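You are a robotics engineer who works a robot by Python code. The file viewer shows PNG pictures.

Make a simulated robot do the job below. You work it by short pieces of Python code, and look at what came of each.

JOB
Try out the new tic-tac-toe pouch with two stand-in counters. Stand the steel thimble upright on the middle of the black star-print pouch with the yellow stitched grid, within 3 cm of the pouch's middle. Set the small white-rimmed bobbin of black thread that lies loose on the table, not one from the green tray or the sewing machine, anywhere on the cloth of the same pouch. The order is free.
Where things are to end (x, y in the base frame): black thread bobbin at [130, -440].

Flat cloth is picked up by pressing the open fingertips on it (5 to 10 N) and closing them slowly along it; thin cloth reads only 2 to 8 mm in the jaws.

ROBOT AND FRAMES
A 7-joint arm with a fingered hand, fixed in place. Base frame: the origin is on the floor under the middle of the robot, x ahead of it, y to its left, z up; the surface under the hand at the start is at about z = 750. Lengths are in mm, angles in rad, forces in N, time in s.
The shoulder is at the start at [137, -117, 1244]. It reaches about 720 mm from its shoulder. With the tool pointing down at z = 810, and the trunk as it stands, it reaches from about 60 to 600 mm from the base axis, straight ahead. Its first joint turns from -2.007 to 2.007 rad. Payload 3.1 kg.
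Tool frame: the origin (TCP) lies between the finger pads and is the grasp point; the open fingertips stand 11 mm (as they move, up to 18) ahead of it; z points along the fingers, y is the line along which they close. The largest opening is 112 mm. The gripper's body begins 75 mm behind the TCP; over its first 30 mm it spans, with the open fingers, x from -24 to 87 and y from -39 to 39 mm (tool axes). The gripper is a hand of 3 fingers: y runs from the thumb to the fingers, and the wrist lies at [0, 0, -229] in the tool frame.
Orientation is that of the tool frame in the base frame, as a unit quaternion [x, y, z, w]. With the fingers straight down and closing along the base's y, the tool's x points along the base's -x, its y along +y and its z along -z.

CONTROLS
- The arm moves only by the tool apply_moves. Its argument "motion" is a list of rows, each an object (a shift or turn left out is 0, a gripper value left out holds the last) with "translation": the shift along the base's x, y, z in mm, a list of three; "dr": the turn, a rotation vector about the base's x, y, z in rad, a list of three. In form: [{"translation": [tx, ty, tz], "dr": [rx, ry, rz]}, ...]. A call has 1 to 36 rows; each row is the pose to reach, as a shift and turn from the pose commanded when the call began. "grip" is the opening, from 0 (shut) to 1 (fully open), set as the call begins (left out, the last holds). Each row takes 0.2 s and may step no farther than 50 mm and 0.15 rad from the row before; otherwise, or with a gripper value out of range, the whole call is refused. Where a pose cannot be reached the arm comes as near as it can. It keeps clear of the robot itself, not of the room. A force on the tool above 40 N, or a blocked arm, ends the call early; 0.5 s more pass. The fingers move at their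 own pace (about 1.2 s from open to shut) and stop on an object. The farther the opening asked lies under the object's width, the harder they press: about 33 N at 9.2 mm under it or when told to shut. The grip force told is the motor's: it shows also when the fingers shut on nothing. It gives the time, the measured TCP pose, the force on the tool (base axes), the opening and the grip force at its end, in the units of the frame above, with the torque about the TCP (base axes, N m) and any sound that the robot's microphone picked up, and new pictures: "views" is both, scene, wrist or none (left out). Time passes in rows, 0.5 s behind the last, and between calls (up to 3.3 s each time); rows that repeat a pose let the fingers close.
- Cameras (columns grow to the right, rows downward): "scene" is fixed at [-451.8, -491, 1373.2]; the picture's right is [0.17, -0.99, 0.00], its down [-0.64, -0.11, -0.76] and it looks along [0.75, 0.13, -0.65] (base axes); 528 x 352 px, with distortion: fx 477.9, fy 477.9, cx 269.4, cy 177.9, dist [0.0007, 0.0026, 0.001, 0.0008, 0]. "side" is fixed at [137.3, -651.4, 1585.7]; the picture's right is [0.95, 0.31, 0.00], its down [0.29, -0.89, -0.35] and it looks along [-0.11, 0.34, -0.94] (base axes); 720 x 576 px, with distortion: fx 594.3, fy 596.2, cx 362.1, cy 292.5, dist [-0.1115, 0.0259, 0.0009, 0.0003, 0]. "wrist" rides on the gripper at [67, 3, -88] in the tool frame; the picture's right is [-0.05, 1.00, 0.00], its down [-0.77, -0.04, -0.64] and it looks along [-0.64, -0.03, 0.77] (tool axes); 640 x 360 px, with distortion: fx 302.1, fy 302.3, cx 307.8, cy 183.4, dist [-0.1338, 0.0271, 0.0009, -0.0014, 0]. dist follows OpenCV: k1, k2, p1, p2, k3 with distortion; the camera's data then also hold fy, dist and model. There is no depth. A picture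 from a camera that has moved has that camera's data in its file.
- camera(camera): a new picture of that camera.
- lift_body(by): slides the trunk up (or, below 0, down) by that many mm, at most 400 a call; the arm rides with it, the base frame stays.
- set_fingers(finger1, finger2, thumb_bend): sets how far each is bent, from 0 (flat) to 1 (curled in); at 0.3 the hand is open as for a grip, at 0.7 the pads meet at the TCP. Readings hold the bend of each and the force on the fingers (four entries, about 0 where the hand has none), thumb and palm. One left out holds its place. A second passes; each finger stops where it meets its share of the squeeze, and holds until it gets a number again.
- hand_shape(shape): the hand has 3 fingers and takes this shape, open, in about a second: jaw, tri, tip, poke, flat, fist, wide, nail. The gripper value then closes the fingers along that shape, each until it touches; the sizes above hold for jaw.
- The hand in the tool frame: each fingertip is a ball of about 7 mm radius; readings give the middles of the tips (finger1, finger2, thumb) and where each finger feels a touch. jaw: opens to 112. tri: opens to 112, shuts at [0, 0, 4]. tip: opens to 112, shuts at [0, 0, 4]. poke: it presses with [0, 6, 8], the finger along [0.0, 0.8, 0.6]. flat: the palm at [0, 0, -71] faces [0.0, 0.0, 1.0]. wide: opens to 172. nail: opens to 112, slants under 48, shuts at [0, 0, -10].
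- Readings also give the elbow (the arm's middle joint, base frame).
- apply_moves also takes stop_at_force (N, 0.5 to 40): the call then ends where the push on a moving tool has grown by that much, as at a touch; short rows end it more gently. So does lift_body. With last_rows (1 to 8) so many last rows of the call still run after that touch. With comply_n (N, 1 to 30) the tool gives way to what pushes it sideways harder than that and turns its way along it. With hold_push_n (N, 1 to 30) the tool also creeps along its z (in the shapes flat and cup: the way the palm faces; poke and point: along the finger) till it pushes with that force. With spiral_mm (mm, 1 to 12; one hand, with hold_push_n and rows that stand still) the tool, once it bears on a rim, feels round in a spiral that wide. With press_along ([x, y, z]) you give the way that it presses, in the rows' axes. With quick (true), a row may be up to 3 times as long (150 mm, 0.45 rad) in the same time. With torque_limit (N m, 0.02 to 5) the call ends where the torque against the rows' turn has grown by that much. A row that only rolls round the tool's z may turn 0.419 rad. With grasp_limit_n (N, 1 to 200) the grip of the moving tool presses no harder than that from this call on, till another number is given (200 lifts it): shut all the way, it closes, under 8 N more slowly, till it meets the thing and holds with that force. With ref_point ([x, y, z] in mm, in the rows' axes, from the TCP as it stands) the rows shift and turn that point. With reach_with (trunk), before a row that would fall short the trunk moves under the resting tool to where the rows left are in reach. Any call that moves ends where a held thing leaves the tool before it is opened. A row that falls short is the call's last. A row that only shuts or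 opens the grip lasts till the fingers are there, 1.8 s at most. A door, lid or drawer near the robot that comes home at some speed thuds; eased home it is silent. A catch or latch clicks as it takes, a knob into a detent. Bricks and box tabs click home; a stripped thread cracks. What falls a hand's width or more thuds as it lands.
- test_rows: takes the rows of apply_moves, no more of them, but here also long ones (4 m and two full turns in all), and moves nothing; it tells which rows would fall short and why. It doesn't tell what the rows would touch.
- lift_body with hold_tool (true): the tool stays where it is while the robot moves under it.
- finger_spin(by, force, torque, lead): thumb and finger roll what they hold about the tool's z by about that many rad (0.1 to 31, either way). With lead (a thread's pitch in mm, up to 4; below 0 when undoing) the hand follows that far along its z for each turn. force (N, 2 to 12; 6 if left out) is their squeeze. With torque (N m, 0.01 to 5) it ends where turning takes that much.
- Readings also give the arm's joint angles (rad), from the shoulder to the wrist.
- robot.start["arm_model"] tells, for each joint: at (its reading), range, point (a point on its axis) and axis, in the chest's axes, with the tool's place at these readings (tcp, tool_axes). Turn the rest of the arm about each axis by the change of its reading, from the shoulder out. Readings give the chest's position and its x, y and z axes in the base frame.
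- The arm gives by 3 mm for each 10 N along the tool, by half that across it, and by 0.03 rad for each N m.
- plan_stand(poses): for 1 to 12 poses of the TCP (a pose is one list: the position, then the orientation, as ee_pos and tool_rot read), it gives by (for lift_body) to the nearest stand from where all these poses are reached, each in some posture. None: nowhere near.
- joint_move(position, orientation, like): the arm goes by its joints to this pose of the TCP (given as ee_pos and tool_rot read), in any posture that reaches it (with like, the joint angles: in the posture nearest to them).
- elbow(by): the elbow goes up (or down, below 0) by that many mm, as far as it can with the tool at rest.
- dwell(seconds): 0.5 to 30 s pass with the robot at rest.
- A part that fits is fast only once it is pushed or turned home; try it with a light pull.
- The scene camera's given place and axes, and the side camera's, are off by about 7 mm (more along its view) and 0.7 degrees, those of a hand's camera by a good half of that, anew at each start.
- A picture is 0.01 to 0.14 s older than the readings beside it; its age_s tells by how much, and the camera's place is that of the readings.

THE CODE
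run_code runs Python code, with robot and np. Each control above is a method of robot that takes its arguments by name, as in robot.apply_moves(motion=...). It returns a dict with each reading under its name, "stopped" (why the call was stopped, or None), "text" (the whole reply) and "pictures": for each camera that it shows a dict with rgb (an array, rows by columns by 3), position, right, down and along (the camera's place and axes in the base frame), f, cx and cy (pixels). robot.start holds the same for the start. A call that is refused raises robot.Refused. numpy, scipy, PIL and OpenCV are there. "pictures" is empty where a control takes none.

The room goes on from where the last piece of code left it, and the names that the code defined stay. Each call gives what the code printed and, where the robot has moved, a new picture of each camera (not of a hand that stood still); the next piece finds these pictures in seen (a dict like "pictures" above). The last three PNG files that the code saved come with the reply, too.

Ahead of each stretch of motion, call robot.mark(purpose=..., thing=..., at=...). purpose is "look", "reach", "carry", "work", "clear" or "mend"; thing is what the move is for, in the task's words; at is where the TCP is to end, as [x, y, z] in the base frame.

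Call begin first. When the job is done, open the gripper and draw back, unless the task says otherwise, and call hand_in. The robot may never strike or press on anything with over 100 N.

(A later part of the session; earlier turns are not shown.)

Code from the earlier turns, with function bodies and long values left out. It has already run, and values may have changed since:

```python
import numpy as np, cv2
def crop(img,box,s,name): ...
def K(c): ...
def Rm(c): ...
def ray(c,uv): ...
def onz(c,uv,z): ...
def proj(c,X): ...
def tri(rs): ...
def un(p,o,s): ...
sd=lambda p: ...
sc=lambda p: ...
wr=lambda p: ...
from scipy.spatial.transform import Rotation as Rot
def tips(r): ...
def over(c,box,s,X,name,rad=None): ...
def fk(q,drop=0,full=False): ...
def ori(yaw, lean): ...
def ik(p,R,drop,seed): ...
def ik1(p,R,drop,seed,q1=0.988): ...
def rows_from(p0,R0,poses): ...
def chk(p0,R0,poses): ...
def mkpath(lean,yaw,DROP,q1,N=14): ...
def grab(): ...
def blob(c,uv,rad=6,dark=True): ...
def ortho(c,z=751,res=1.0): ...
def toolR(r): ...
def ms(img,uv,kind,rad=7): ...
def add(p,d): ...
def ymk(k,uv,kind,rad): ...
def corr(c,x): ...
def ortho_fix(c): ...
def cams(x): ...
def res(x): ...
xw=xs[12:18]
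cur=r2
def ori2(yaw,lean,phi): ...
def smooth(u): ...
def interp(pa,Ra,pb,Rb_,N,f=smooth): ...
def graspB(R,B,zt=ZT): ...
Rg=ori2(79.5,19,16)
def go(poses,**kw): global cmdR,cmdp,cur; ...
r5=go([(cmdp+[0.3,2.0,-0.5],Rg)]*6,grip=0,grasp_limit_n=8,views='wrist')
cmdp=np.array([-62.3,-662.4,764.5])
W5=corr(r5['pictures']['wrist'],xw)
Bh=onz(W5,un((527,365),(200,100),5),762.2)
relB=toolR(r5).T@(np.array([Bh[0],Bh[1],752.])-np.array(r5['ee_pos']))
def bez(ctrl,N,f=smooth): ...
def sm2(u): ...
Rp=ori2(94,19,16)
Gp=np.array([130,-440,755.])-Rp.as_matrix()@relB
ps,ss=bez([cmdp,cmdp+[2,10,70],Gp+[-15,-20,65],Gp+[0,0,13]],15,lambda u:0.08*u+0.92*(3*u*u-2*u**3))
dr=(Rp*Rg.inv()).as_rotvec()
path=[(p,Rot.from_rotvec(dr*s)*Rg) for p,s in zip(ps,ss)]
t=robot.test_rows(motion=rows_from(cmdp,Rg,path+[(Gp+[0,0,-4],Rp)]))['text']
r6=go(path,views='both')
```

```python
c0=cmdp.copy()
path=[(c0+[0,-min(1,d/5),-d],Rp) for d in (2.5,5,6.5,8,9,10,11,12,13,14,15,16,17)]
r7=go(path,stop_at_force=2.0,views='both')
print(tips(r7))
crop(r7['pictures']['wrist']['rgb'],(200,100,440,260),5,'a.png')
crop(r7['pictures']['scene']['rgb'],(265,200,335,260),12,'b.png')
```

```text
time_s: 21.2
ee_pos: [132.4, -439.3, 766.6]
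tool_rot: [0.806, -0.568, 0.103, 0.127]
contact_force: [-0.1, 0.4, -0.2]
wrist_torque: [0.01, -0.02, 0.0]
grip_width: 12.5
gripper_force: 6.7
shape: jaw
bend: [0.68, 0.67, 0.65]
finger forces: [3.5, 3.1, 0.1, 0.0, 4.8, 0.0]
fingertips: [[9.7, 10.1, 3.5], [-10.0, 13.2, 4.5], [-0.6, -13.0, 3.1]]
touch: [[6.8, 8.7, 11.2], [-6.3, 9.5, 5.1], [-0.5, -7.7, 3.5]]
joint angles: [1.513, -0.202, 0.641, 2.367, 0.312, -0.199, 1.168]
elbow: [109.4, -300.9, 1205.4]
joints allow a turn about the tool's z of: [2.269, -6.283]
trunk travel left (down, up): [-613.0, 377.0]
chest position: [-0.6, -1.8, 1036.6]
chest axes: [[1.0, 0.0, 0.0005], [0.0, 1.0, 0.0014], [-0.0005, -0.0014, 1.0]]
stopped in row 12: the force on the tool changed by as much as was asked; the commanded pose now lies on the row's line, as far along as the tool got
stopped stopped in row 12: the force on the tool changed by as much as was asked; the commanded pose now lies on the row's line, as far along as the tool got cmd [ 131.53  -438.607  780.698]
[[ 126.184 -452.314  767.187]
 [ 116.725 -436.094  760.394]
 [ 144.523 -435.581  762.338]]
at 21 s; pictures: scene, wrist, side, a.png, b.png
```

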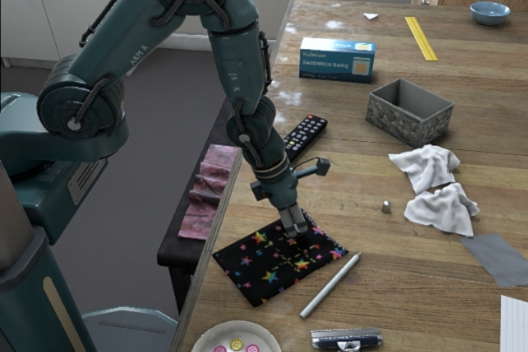

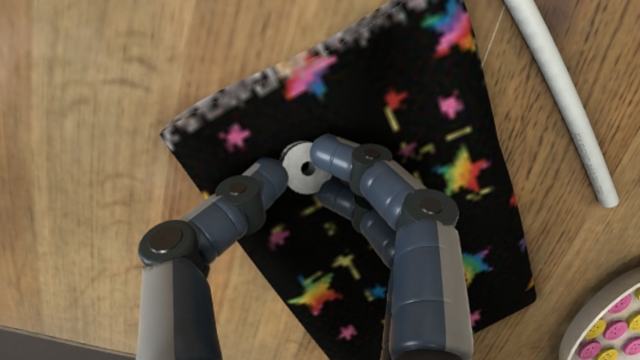

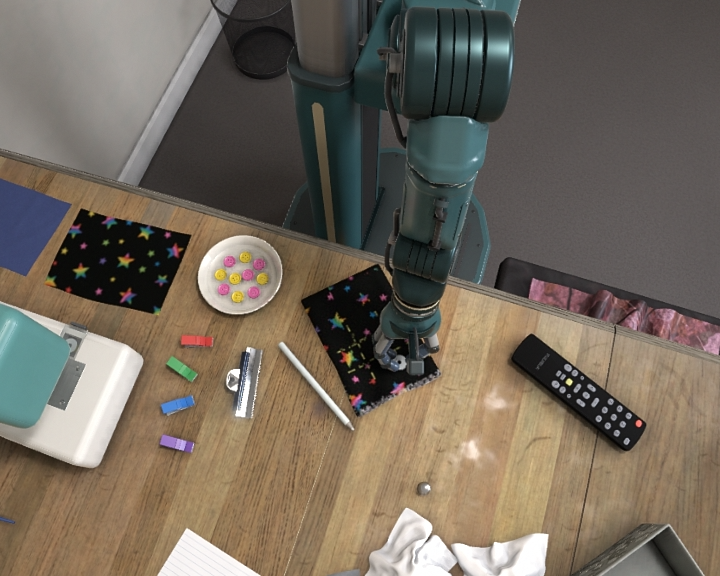

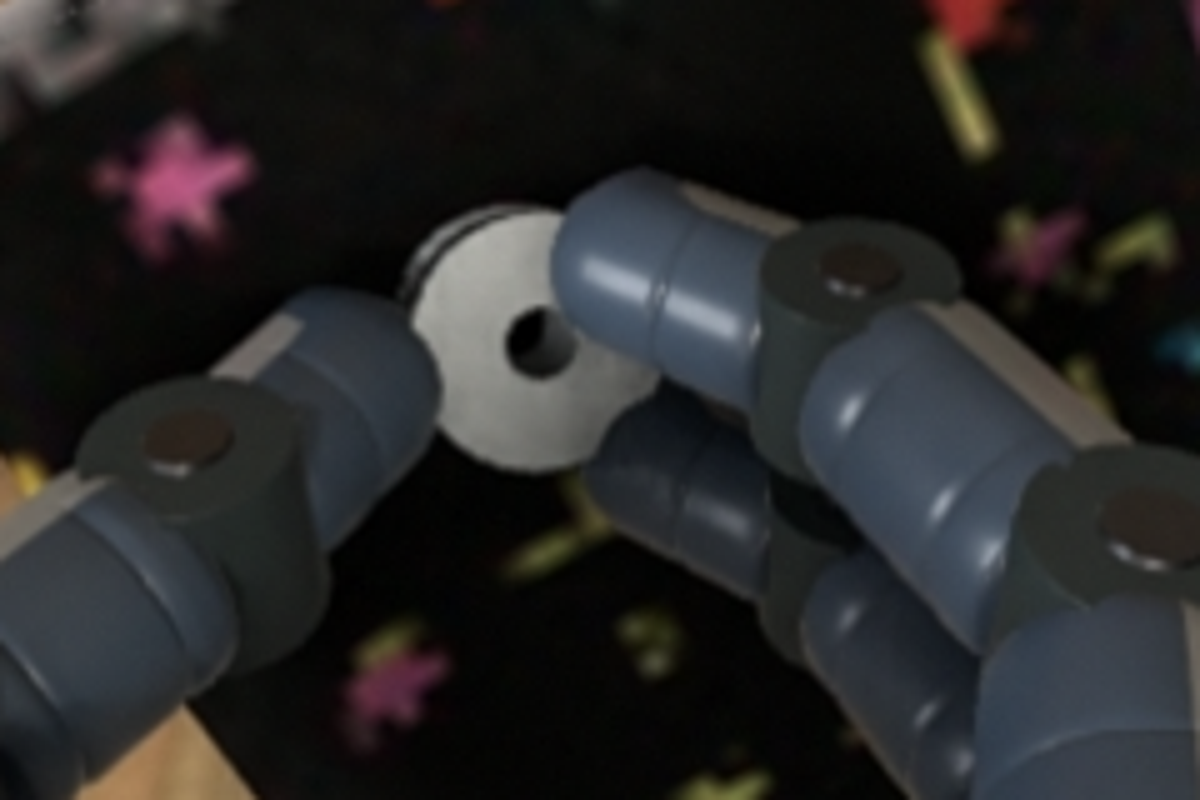

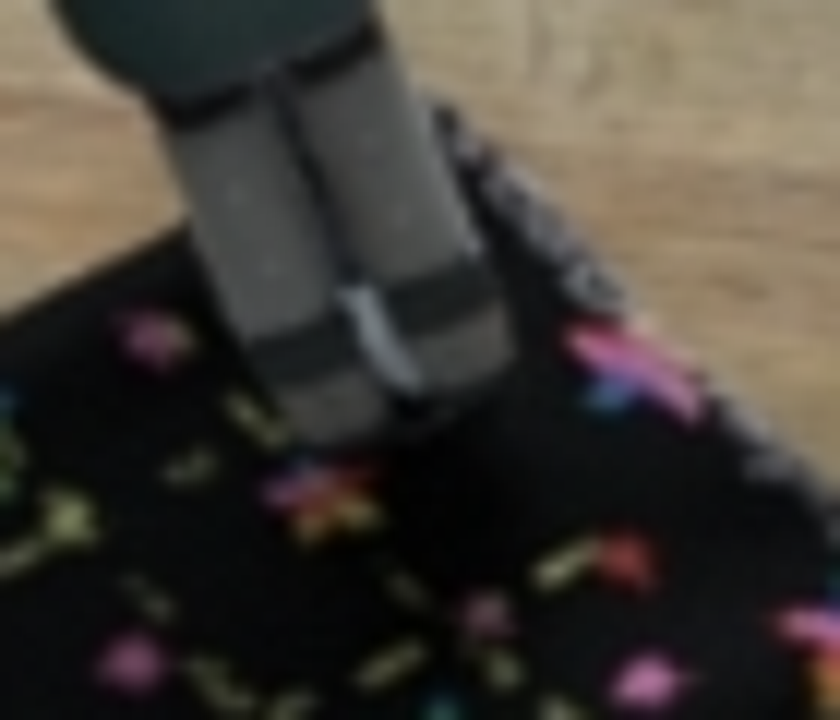

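```python
cmdp=np.array(cur['ee_pos'])+[-0.3,-0.5,0]; cmdR=Rp
c0=cmdp.copy()
path=[(c0,Rp),(c0+[0,0,0.5],Rp),(c0+[0,0,2],Rp),(c0+[0,1,9],Rp),(c0+[1,0,22],Rp),(c0+[4,-6,36],Rp),(c0+[8,-14,44],Rp)]
robot.mark(purpose='clear',thing='black thread bobbin',at=[float(x) for x in path[-1][0]])
r8=go(path,grip=33/112,views='both')
W8=corr(r8['pictures']['wrist'],xw)
over(W8,(200,60,440,260),5,np.array([130,-440,764.]),'a.png',10.25)
crop(r8['pictures']['scene']['rgb'],(265,200,335,260),12,'b.png')
```

```text
time_s: 24.1
ee_pos: [139.1, -452.0, 810.3]
tool_rot: [0.807, -0.567, 0.104, 0.126]
contact_force: [-0.2, -0.7, -0.3]
wrist_torque: [0.0, 0.02, -0.02]
grip_width: 34.4
gripper_force: 0.2
shape: jaw
bend: [0.58, 0.58, 0.58]
finger forces: [0.0, 0.0, 0.1, 0.0, 0.1, 0.0]
fingertips: [[9.4, 22.9, 3.5], [-9.6, 23.7, 3.4], [0.6, -23.9, 2.7]]
joint angles: [1.016, 0.552, 0.503, 2.258, 0.412, 0.058, 0.819]
elbow: [135.4, -259.6, 1225.6]
joints allow a turn about the tool's z of: [2.269, -5.934]
trunk travel left (down, up): [-613.0, 377.0]
chest position: [-0.6, -1.8, 1036.7]
chest axes: [[1.0, 0.0, 0.0004], [0.0, 1.0, 0.0015], [-0.0004, -0.0015, 1.0]]
stopped None cmd [ 140.1 -453.8  810.6]
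at 24 s; pictures: scene, wrist, side, a.png, b.png
```

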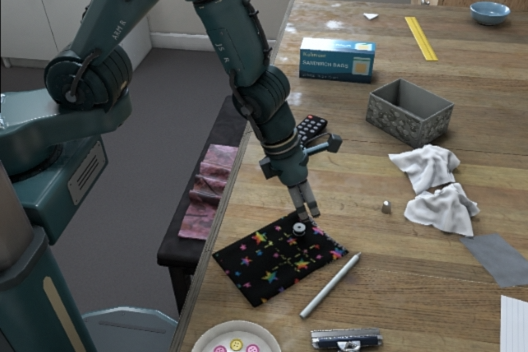

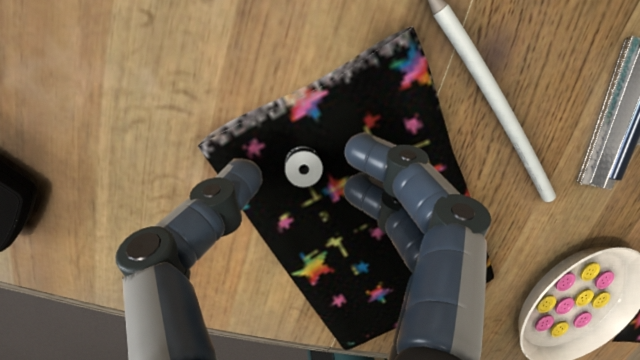

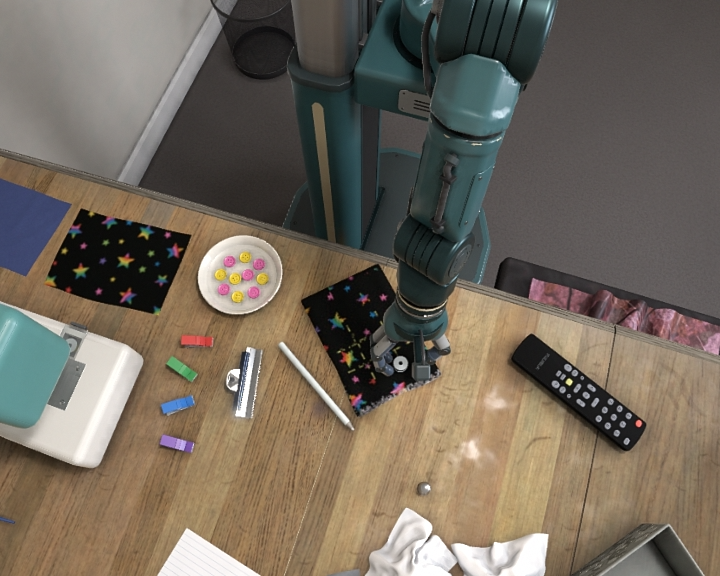

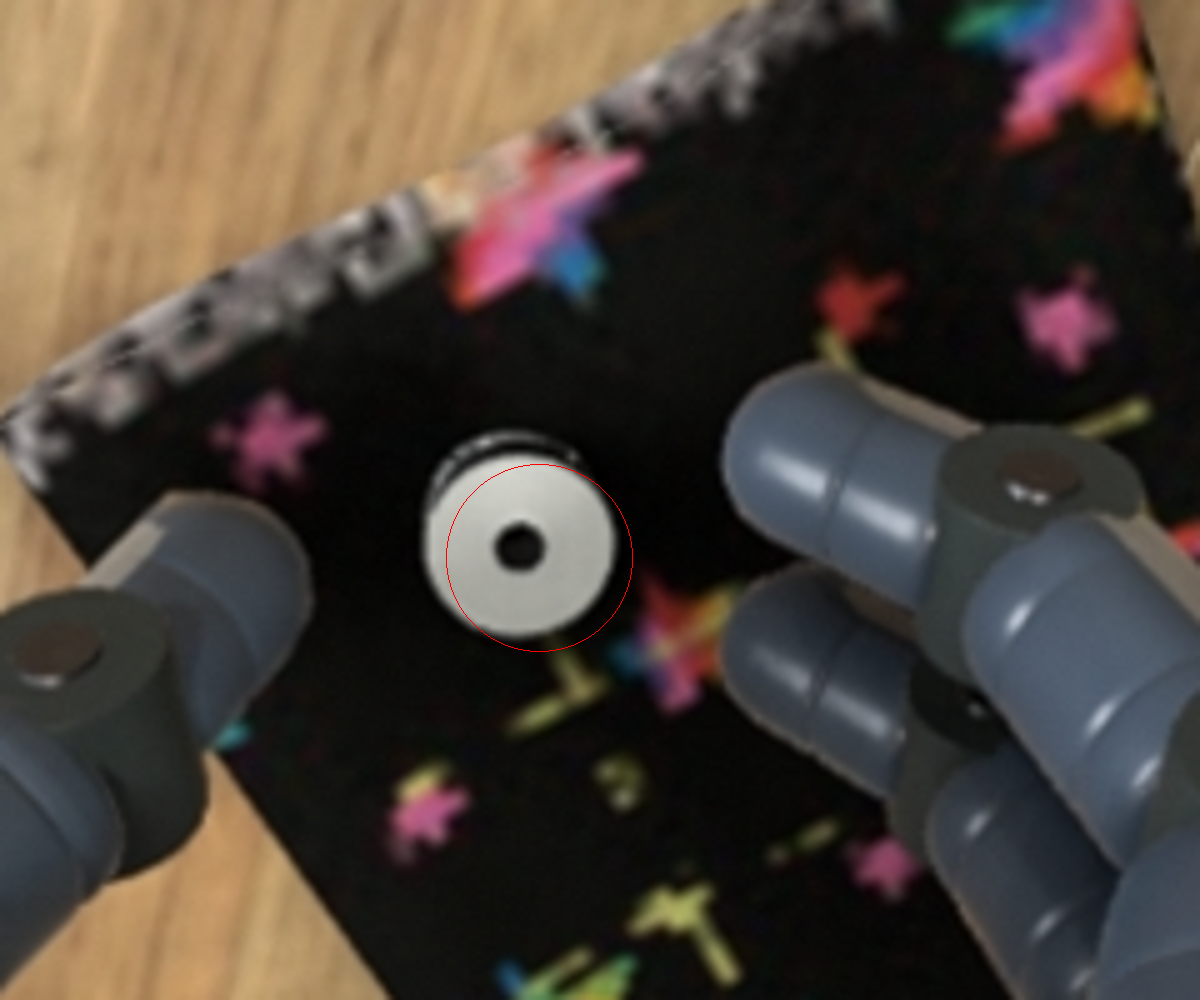

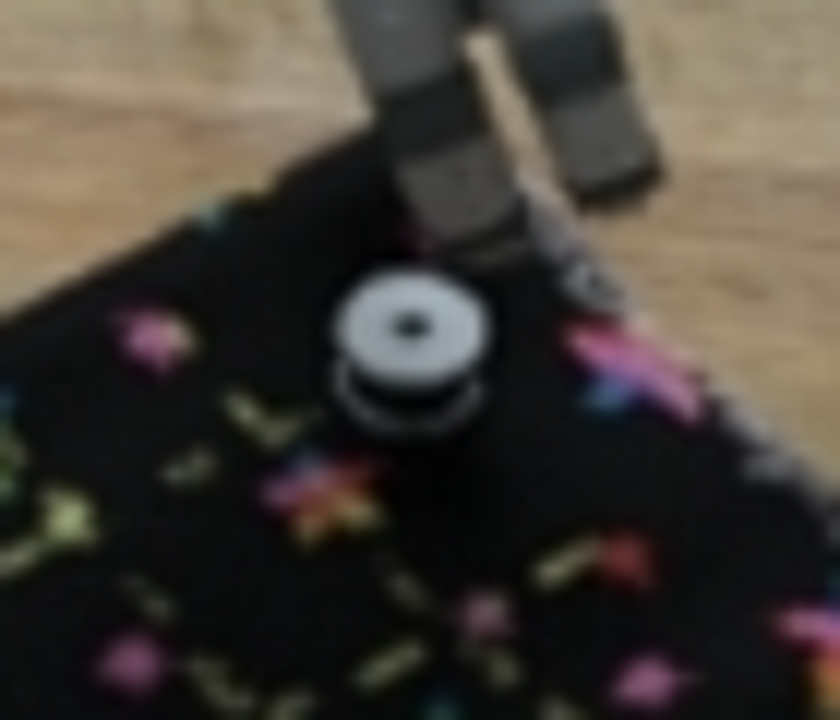

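```python
print(onz(W8,un((520,547),(200,60),5),764))
TH=np.array([211.7,-596.7])
Rt=ori(99,6); Mt=Rt.as_matrix(); zt=Mt[:,2]
def graspT(TH): return np.array([TH[0],TH[1],752+9.3])-Mt@np.array([0,2.0,3.5])
Gt=graspT(TH); print(Gt)
pre=Gt-zt*34
ps,ss=bez([cmdp,cmdp+[15,-30,8],pre+[-10,25,18],pre],9,smooth)
dr=(Rt*cmdR.inv()).as_rotvec()
path=[(p,Rot.from_rotvec(dr*s)*cmdR) for p,s in zip(ps,ss)]
t=robot.test_rows(motion=rows_from(cmdp,cmdR,path+[(Gt,Rt),(Gt+[0,-3,-2],Rt)]))['text'];print(chk(cmdp,cmdR,path),t);assert t.startswith('every')
robot.mark(purpose='reach',thing='steel thimble',at=[float(x) for x in Gt])
r9=go(path,views='both')
W9=corr(r9['pictures']['wrist'],xw)
def ring(c,z,rad,n=24): return np.array([[c[0]+rad*np.cos(a),c[1]+rad*np.sin(a),z] for a in np.linspace(0,2*np.pi,n,endpoint=False)])
over(W9,(230,60,400,200),7,np.vstack([ring(TH,752,9),ring(TH,771.3,5.5)]),'a.png')
```

```text
[ 132.467 -440.681  764.   ]
[ 213.618 -596.026  764.781]
(np.float64(22.947876336719), 0.04297465560642122) every row is in reach
fingertips at the last pose, as now bent (base frame): [[192.0, -611.0, 760.0], [189.0, -592.0, 758.0], [237.0, -594.0, 760.0]]
time_s: 26.4
ee_pos: [212.6, -591.0, 800.4]
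tool_rot: [0.759, -0.65, 0.038, 0.036]
contact_force: [1.2, -0.7, 0.9]
wrist_torque: [-0.03, 0.03, 0.0]
grip_width: 34.4
gripper_force: 0.1
shape: jaw
bend: [0.58, 0.58, 0.58]
finger forces: [0.0, 0.0, 0.0, 0.0, 0.0, 0.1]
fingertips: [[9.4, 22.9, 3.5], [-9.6, 23.7, 3.4], [0.6, -23.9, 2.7]]
joint angles: [1.096, 0.283, 1.171, 0.845, -0.01, 1.021, 1.613]
elbow: [169.4, -348.8, 1095.7]
joints allow a turn about the tool's z of: [1.396, -4.712]
trunk travel left (down, up): [-613.0, 377.0]
chest position: [0.6, -1.3, 1036.6]
chest axes: [[1.0, 0.0, -0.0001], [0.0, 1.0, 0.002], [0.0001, -0.002, 1.0]]
stopped None cmd [ 213.062 -592.516  798.595]
at 26 s; pictures: scene, wrist, side, a.png
```

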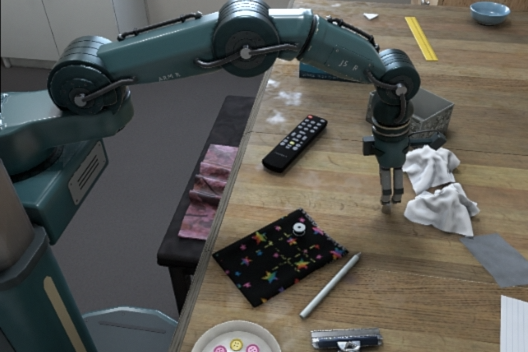

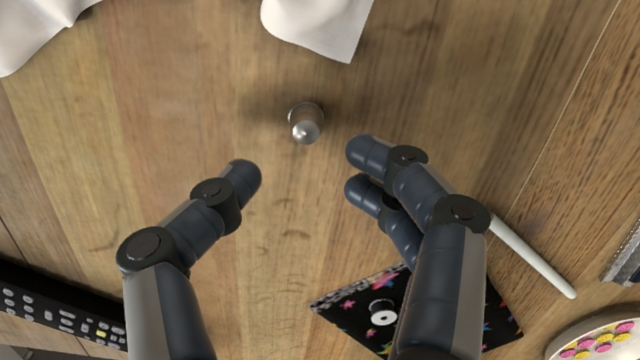

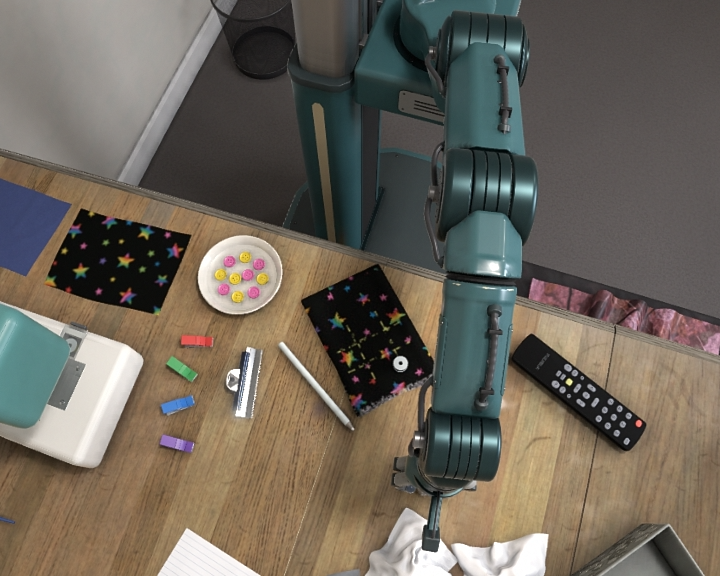

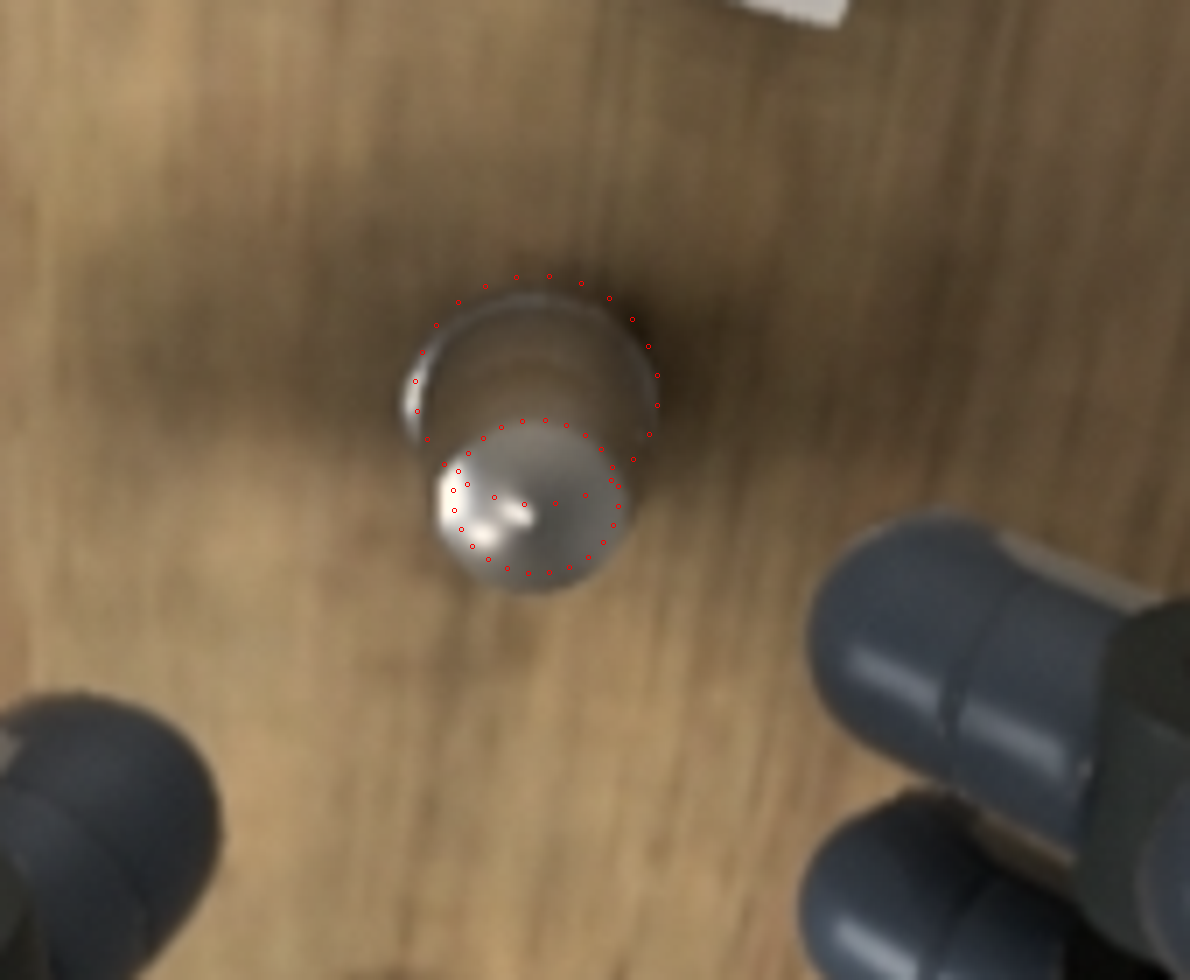

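```python
a=onz(W9,un((531,409),(230,60),7),752.7); b=onz(W9,un((532,503),(230,60),7),770.5); print(a,b)
TH=(a[:2]+b[:2])/2
Gt=graspT(TH)+[0,0,1.0]
Gc=Gt-np.array([-0.3,0.8,1.0]); print(Gt,Gc)
path=[(cmdp+(Gc-cmdp)*s,Rt) for s in (0.14,0.29,0.44,0.59,0.73,0.85,0.94,1.0)]
r10=go(path,stop_at_force=4.0,views='wrist')
print(tips(r10))
W10=corr(r10['pictures']['wrist'],xw)
over(W10,(220,100,400,240),7,np.vstack([ring(TH,752.7,9.3),ring(TH,770.5,6.2)]),'a.png')
```

```text
[ 212.019 -595.699  752.7  ] [ 211.926 -595.992  770.5  ]
[ 213.891 -595.171  765.781] [ 214.191 -595.971  764.781]
time_s: 29.2
ee_pos: [212.7, -593.1, 764.8]
tool_rot: [0.759, -0.649, 0.039, 0.035]
contact_force: [-0.3, -0.6, -0.8]
wrist_torque: [0.02, -0.04, 0.01]
grip_width: 34.4
gripper_force: 0.0
shape: jaw
bend: [0.58, 0.58, 0.58]
finger forces: [0.0, 0.0, 0.0, 0.0, 0.0, 0.0]
fingertips: [[9.4, 22.9, 3.5], [-9.6, 23.7, 3.4], [0.6, -23.9, 2.7]]
joint angles: [1.114, 0.26, 1.279, 0.785, -0.01, 0.97, 1.618]
elbow: [169.8, -355.4, 1071.3]
joints allow a turn about the tool's z of: [1.396, -4.712]
trunk travel left (down, up): [-613.0, 377.0]
chest position: [0.6, -1.3, 1036.6]
chest axes: [[1.0, 0.0, -0.0001], [0.0, 1.0, 0.002], [0.0001, -0.002, 1.0]]
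stopped None cmd [ 214.191 -595.971  764.781]
[[ 191.579 -606.251  762.36 ]
 [ 187.85  -587.699  760.474]
 [ 236.44  -590.261  762.118]]
at 29 s; pictures: scene, wrist, side, a.png
```

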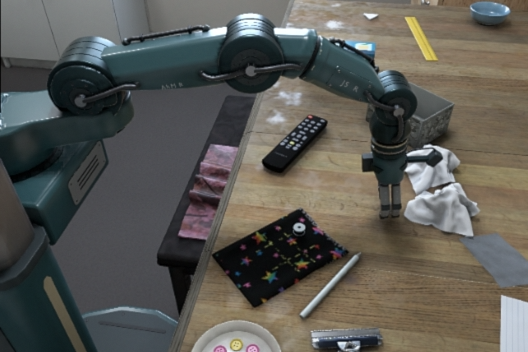

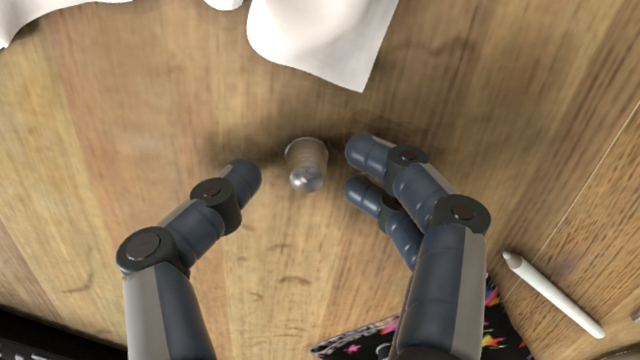

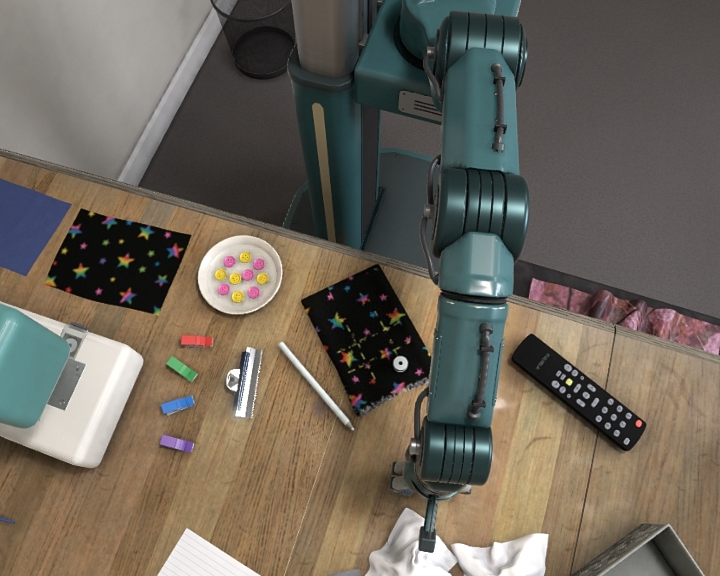

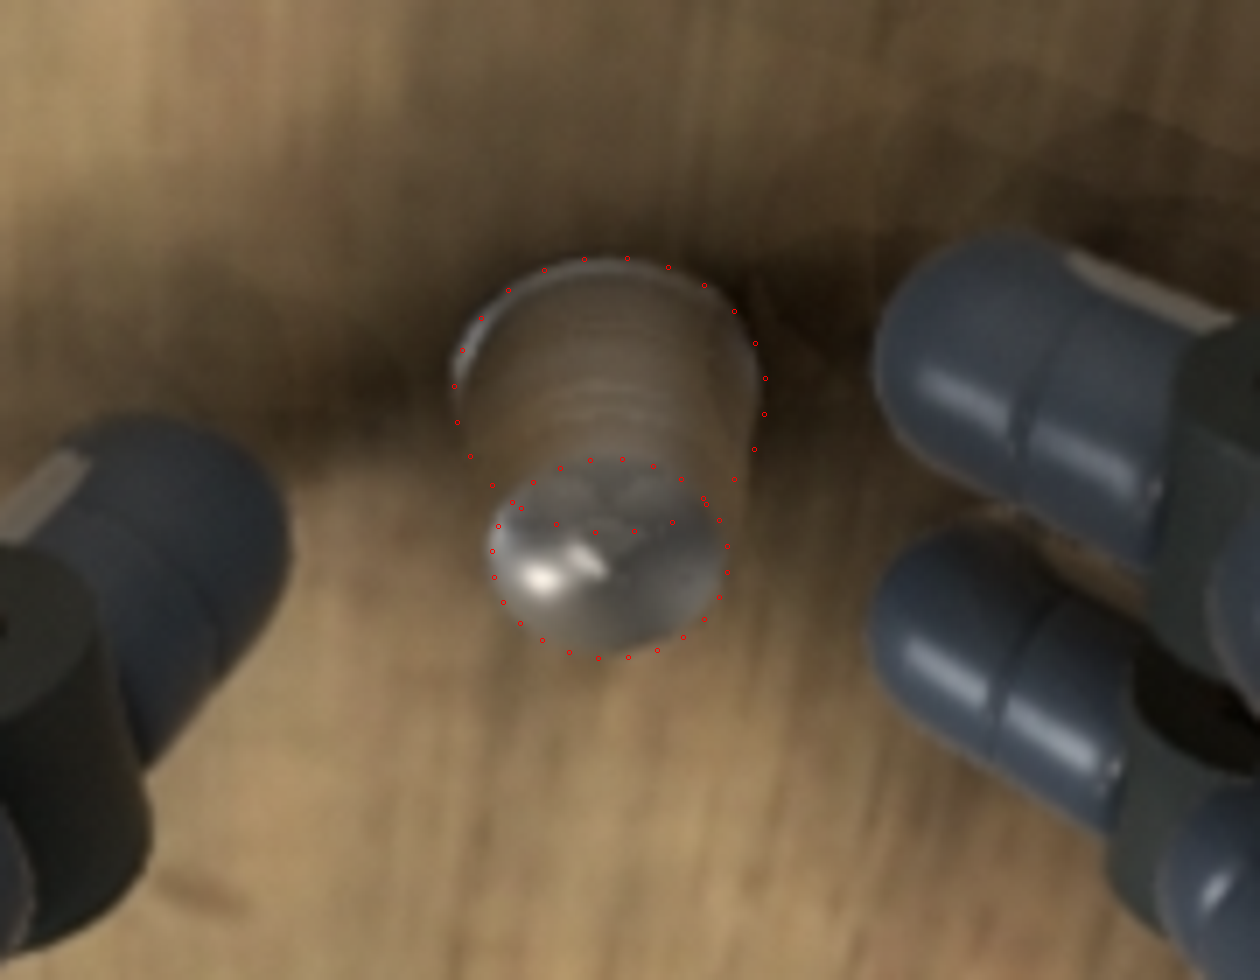

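```python
tg=cmdp+[1.2,-1.9,0.8]
r11=go([(tg,Rt)]*7,grip=0,grasp_limit_n=6,views='wrist')
print(tips(r11))
W11=corr(r11['pictures']['wrist'],xw)
over(W11,(220,100,400,240),7,np.vstack([ring(TH,752.7,9.3),ring(TH,770.5,6.2)]),'a.png')
```

```text
time_s: 31.1
ee_pos: [215.1, -595.4, 766.6]
tool_rot: [0.759, -0.649, 0.039, 0.035]
contact_force: [0.3, 0.0, -0.1]
mean force: [0.06, -0.02, 0.13]
wrist_torque: [-0.01, 0.03, 0.02]
grip_width: 9.1
gripper_force: 6.2
shape: jaw
bend: [0.67, 0.68, 0.67]
finger forces: [2.2, 2.5, 0.0, 0.1, 4.4, 0.0]
fingertips: [[11.2, 12.2, 4.0], [-10.3, 9.2, 4.3], [-0.1, -10.4, 3.5]]
touch: [[6.1, 8.0, 4.6], [-6.0, 5.8, 4.6], [-0.8, -4.9, 2.8]]
joint angles: [1.126, 0.243, 1.295, 0.745, -0.01, 0.995, 1.623]
elbow: [169.6, -355.9, 1068.2]
joints allow a turn about the tool's z of: [1.396, -4.712]
trunk travel left (down, up): [-613.0, 377.0]
chest position: [0.6, -1.3, 1036.6]
chest axes: [[1.0, 0.0, -0.0001], [0.0, 1.0, 0.002], [0.0001, -0.002, 1.0]]
stopped None cmd [ 215.391 -597.871  765.581]
[[ 204.834 -608.711  763.824]
 [ 204.479 -587.155  761.269]
 [ 225.407 -594.051  763.083]]
at 31 s; pictures: scene, wrist, side, a.png
```

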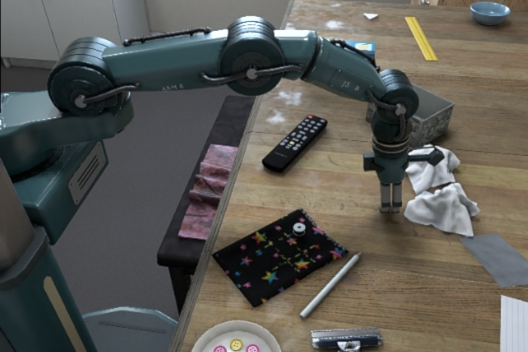

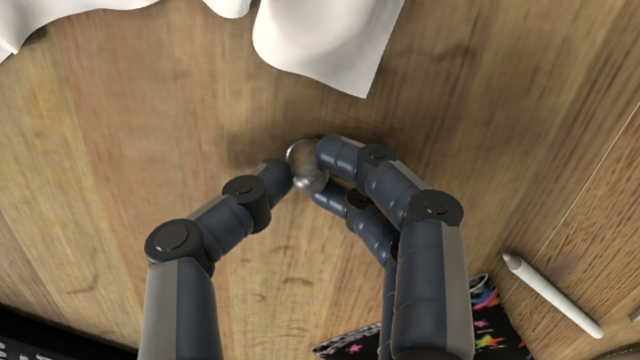

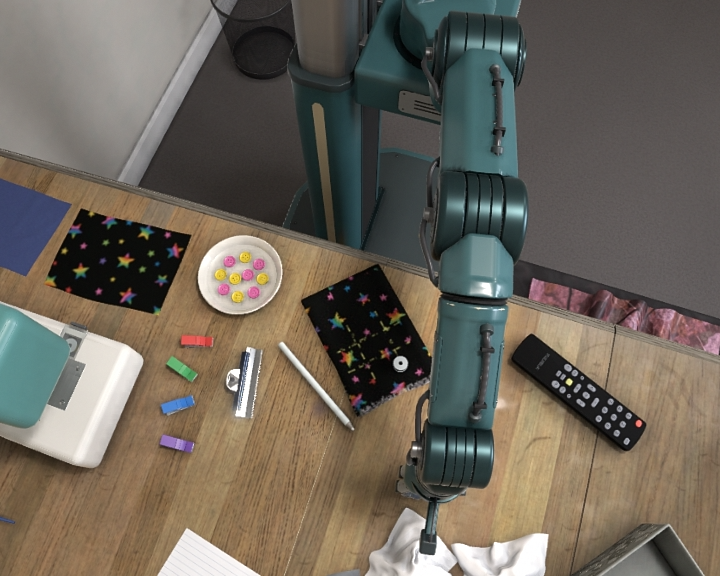

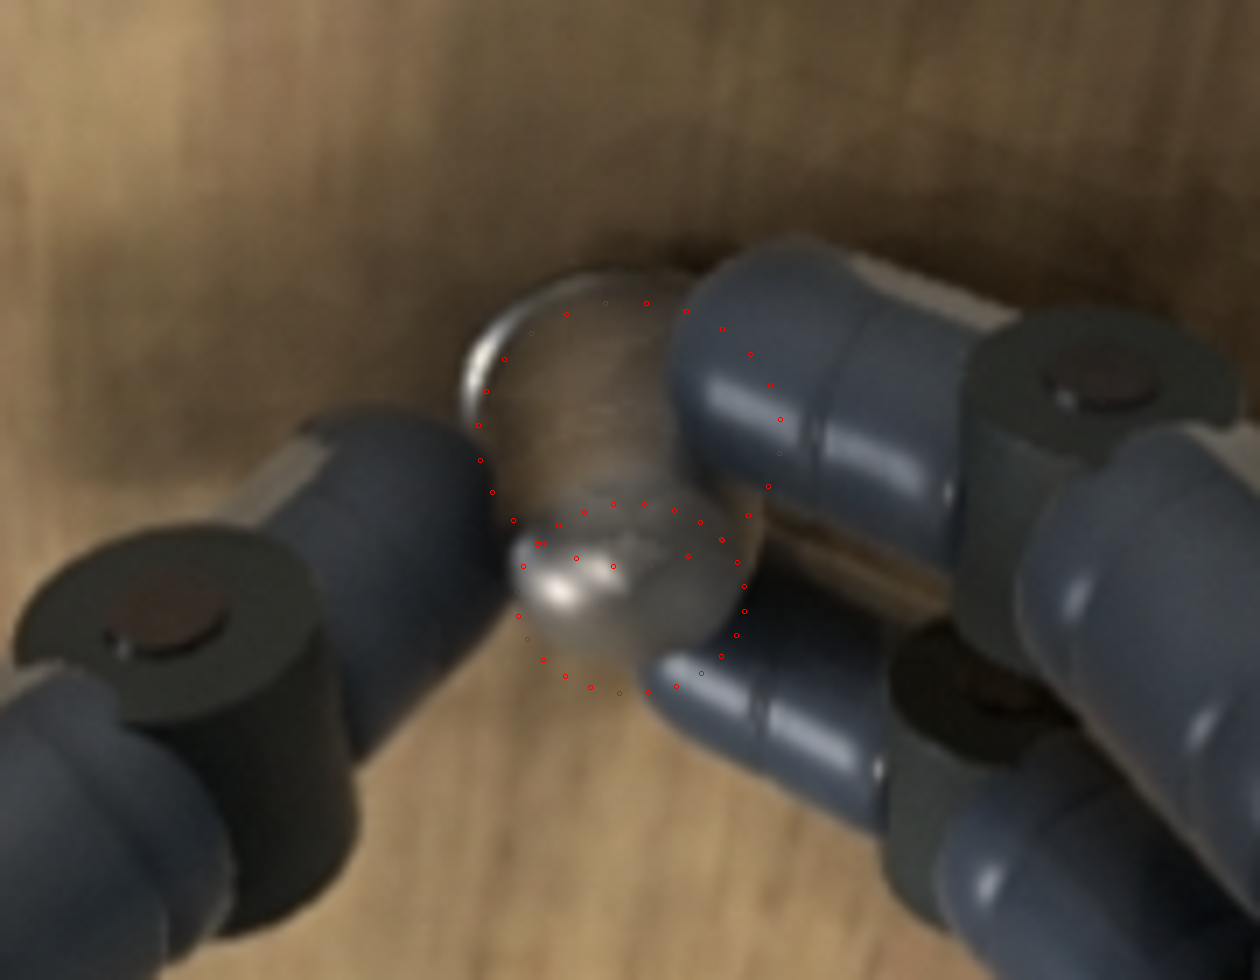

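```python
Tb=onz(W11,un((619,402),(220,100),7),752.7); Tb[2]=752
relT=toolR(r11).T@(Tb-np.array(r11['ee_pos'])); print(Tb,relT)
Rq=ori(92,6)
MID=np.array([79.,-416.,754.5])
Gq=MID-Rq.as_matrix()@relT; print(Gq)
Gqc=Gq-np.array([0,1.8,0])
ps,ss=bez([cmdp,cmdp+[-2,6,65],Gqc+[8,-12,70],Gqc+[0,0,13]],14,lambda u:0.08*u+0.92*(3*u*u-2*u**3))
dr=(Rq*cmdR.inv()).as_rotvec()
path=[(p,Rot.from_rotvec(dr*s)*cmdR) for p,s in zip(ps,ss)]
print(np.array(ps))
t=robot.test_rows(motion=rows_from(cmdp,cmdR,path+[(Gqc+[0,0,-4],Rq)]))['text'];print(chk(cmdp,cmdR,path),t);assert t.startswith('every')
robot.mark(purpose='carry',thing='steel thimble',at=[float(x) for x in Gq])
r12=go(path,views='both')
crop(r12['pictures']['wrist']['rgb'],(220,100,400,240),7,'a.png')
crop(r12['pictures']['scene']['rgb'],(245,205,315,275),12,'b.png')
```

```text
[ 212.874 -598.369  752.   ] [ 1.046  2.623 14.797]
[  81.531 -413.324  769.107]
[[ 214.998 -597.097  770.485]
 [ 212.467 -593.211  780.709]
 [ 205.917 -583.895  792.578]
 [ 195.471 -569.454  803.054]
 [ 182.212 -551.357  811.122]
 [ 167.156 -530.95   816.619]
 [ 151.18  -509.381  819.547]
 [ 135.09  -487.701  819.908]
 [ 119.674 -466.944  817.679]
 [ 105.762 -448.196  812.819]
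 [  94.287 -432.684  805.366]
 [  86.322 -421.833  795.892]
 [  82.485 -416.505  786.794]
 [  81.531 -415.124  782.107]]
(np.float64(27.001255859727987), 0.01265897992160799) every row is in reach
fingertips at the last pose, as now bent (base frame): [[69.0, -424.0, 762.0], [72.0, -404.0, 760.0], [91.0, -414.0, 762.0]]
time_s: 34.4
ee_pos: [79.4, -412.6, 783.6]
tool_rot: [0.719, -0.693, 0.037, 0.035]
contact_force: [0.5, -0.3, 0.0]
wrist_torque: [-0.01, -0.02, 0.03]
grip_width: 8.6
gripper_force: 5.8
shape: jaw
bend: [0.67, 0.69, 0.67]
finger forces: [2.4, 2.6, 0.1, 0.0, 4.4, 0.1]
fingertips: [[11.2, 12.2, 4.0], [-10.3, 9.2, 4.3], [-0.1, -10.4, 3.5]]
touch: [[5.9, 8.5, 4.0], [-6.3, 6.5, 5.1], [-0.5, -5.2, 4.3]]
joint angles: [0.89, 0.922, 0.637, 2.094, 0.093, 0.311, 1.206]
elbow: [108.7, -268.4, 1206.3]
joints allow a turn about the tool's z of: [1.745, -4.887]
trunk travel left (down, up): [-613.0, 377.0]
chest position: [-0.9, -1.0, 1035.3]
chest axes: [[1.0, 0.0, 0.0002], [0.0, 1.0, 0.0013], [-0.0002, -0.0013, 1.0]]
stopped None cmd [  81.531 -415.124  782.107]
at 34 s; pictures: scene, wrist, side, a.png, b.png
```

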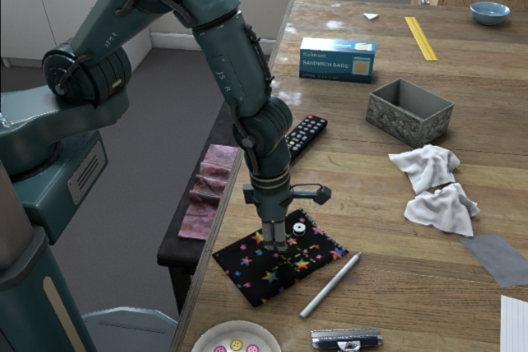

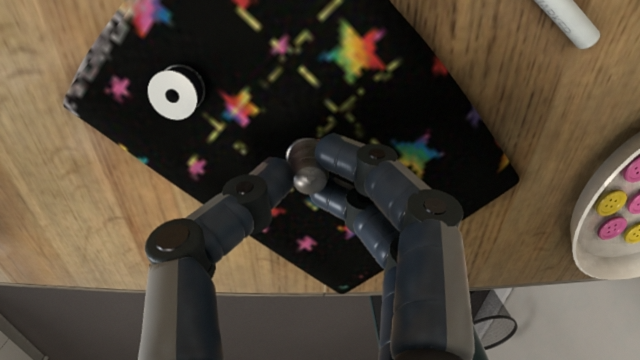

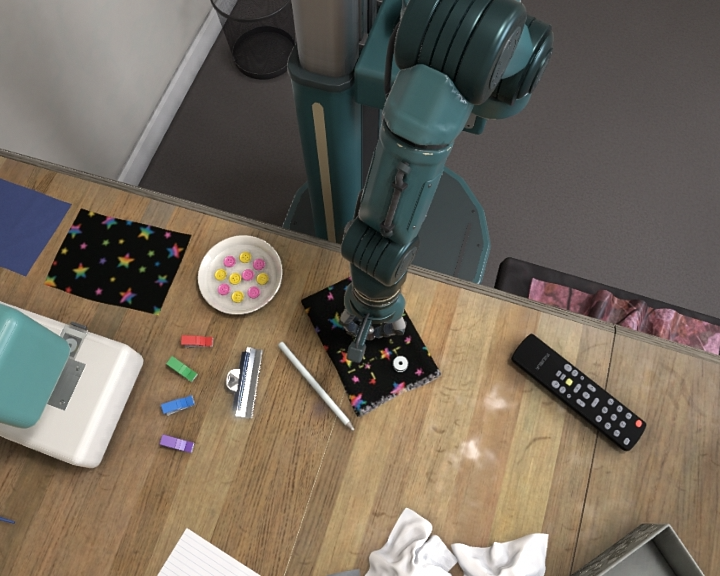

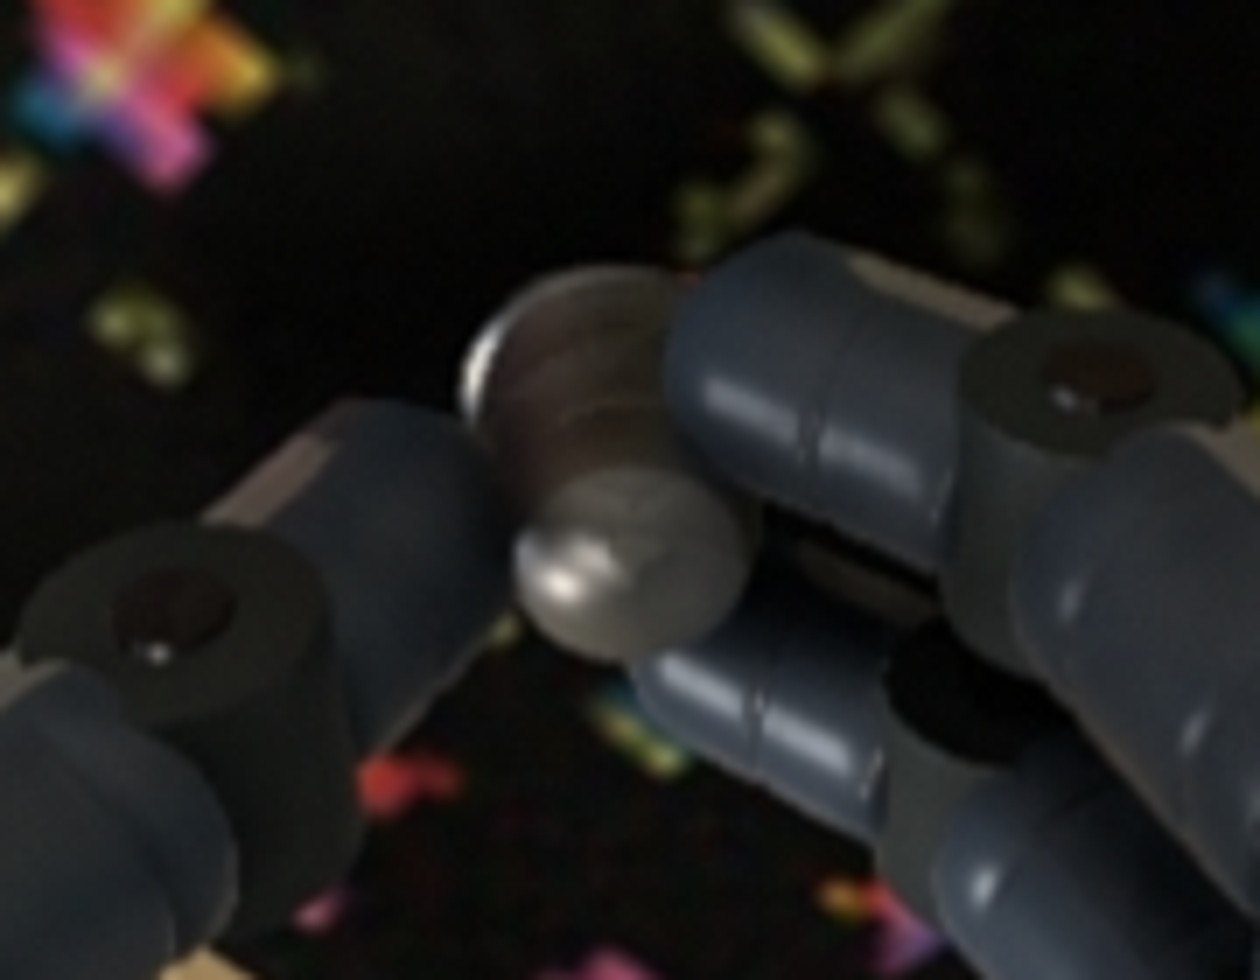

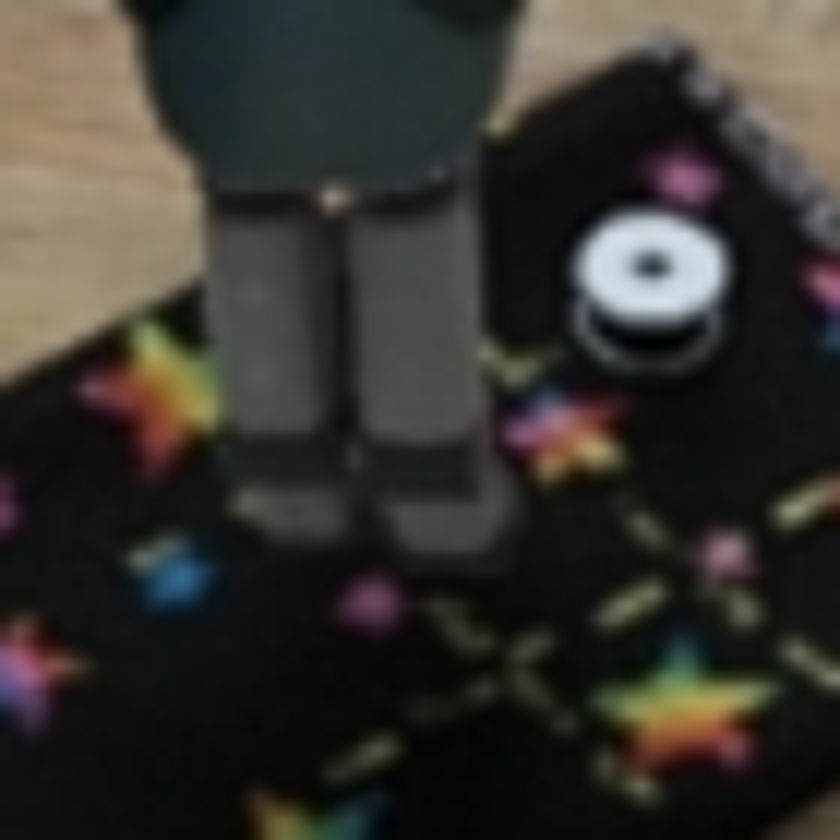

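```python
c0=cmdp.copy()
path=[(c0+[1.5*min(1,d/7),-0.5*min(1,d/7),-d],Rq) for d in (3,6,8.5,10.5,11.8,12.7,13.5,14.3,15.1,15.9,16.7,17.5,18.3,19)]
r13=go(path,stop_at_force=2.0,views='both')
print(tips(r13))
crop(r13['pictures']['wrist']['rgb'],(220,100,400,240),7,'a.png')
```

```text
time_s: 37.4
ee_pos: [81.5, -412.9, 766.1]
tool_rot: [0.719, -0.693, 0.037, 0.035]
contact_force: [-0.4, 0.5, 0.6]
wrist_torque: [-0.01, -0.02, -0.01]
grip_width: 8.4
gripper_force: 5.9
shape: jaw
bend: [0.67, 0.69, 0.67]
finger forces: [3.4, 3.2, 0.0, 0.0, 4.9, 0.0]
fingertips: [[9.6, 11.1, 4.0], [-10.3, 9.2, 4.3], [-0.1, -10.4, 3.5]]
touch: [[6.8, 8.2, 3.7], [-6.3, 4.4, 5.1], [0.2, -4.5, 3.2]]
joint angles: [0.887, 0.92, 0.696, 2.087, 0.108, 0.26, 1.196]
elbow: [104.8, -279.3, 1194.3]
joints allow a turn about the tool's z of: [1.745, -4.887]
trunk travel left (down, up): [-613.0, 377.0]
chest position: [-1.0, -0.9, 1035.3]
chest axes: [[1.0, 0.0, 0.0003], [0.0, 1.0, 0.0012], [-0.0003, -0.0012, 1.0]]
stopped in row 12: the force on the tool changed by as much as was asked; the commanded pose now lies on the row's line, as far along as the tool got
stopped stopped in row 12: the force on the tool changed by as much as was asked; the commanded pose now lies on the row's line, as far along as the tool got cmd [  81.531 -415.124  782.107]
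[[  70.777 -423.259  763.087]
 [  71.95  -403.437  760.766]
 [  91.906 -412.773  762.618]]
at 37 s; pictures: scene, wrist, side, a.png
```

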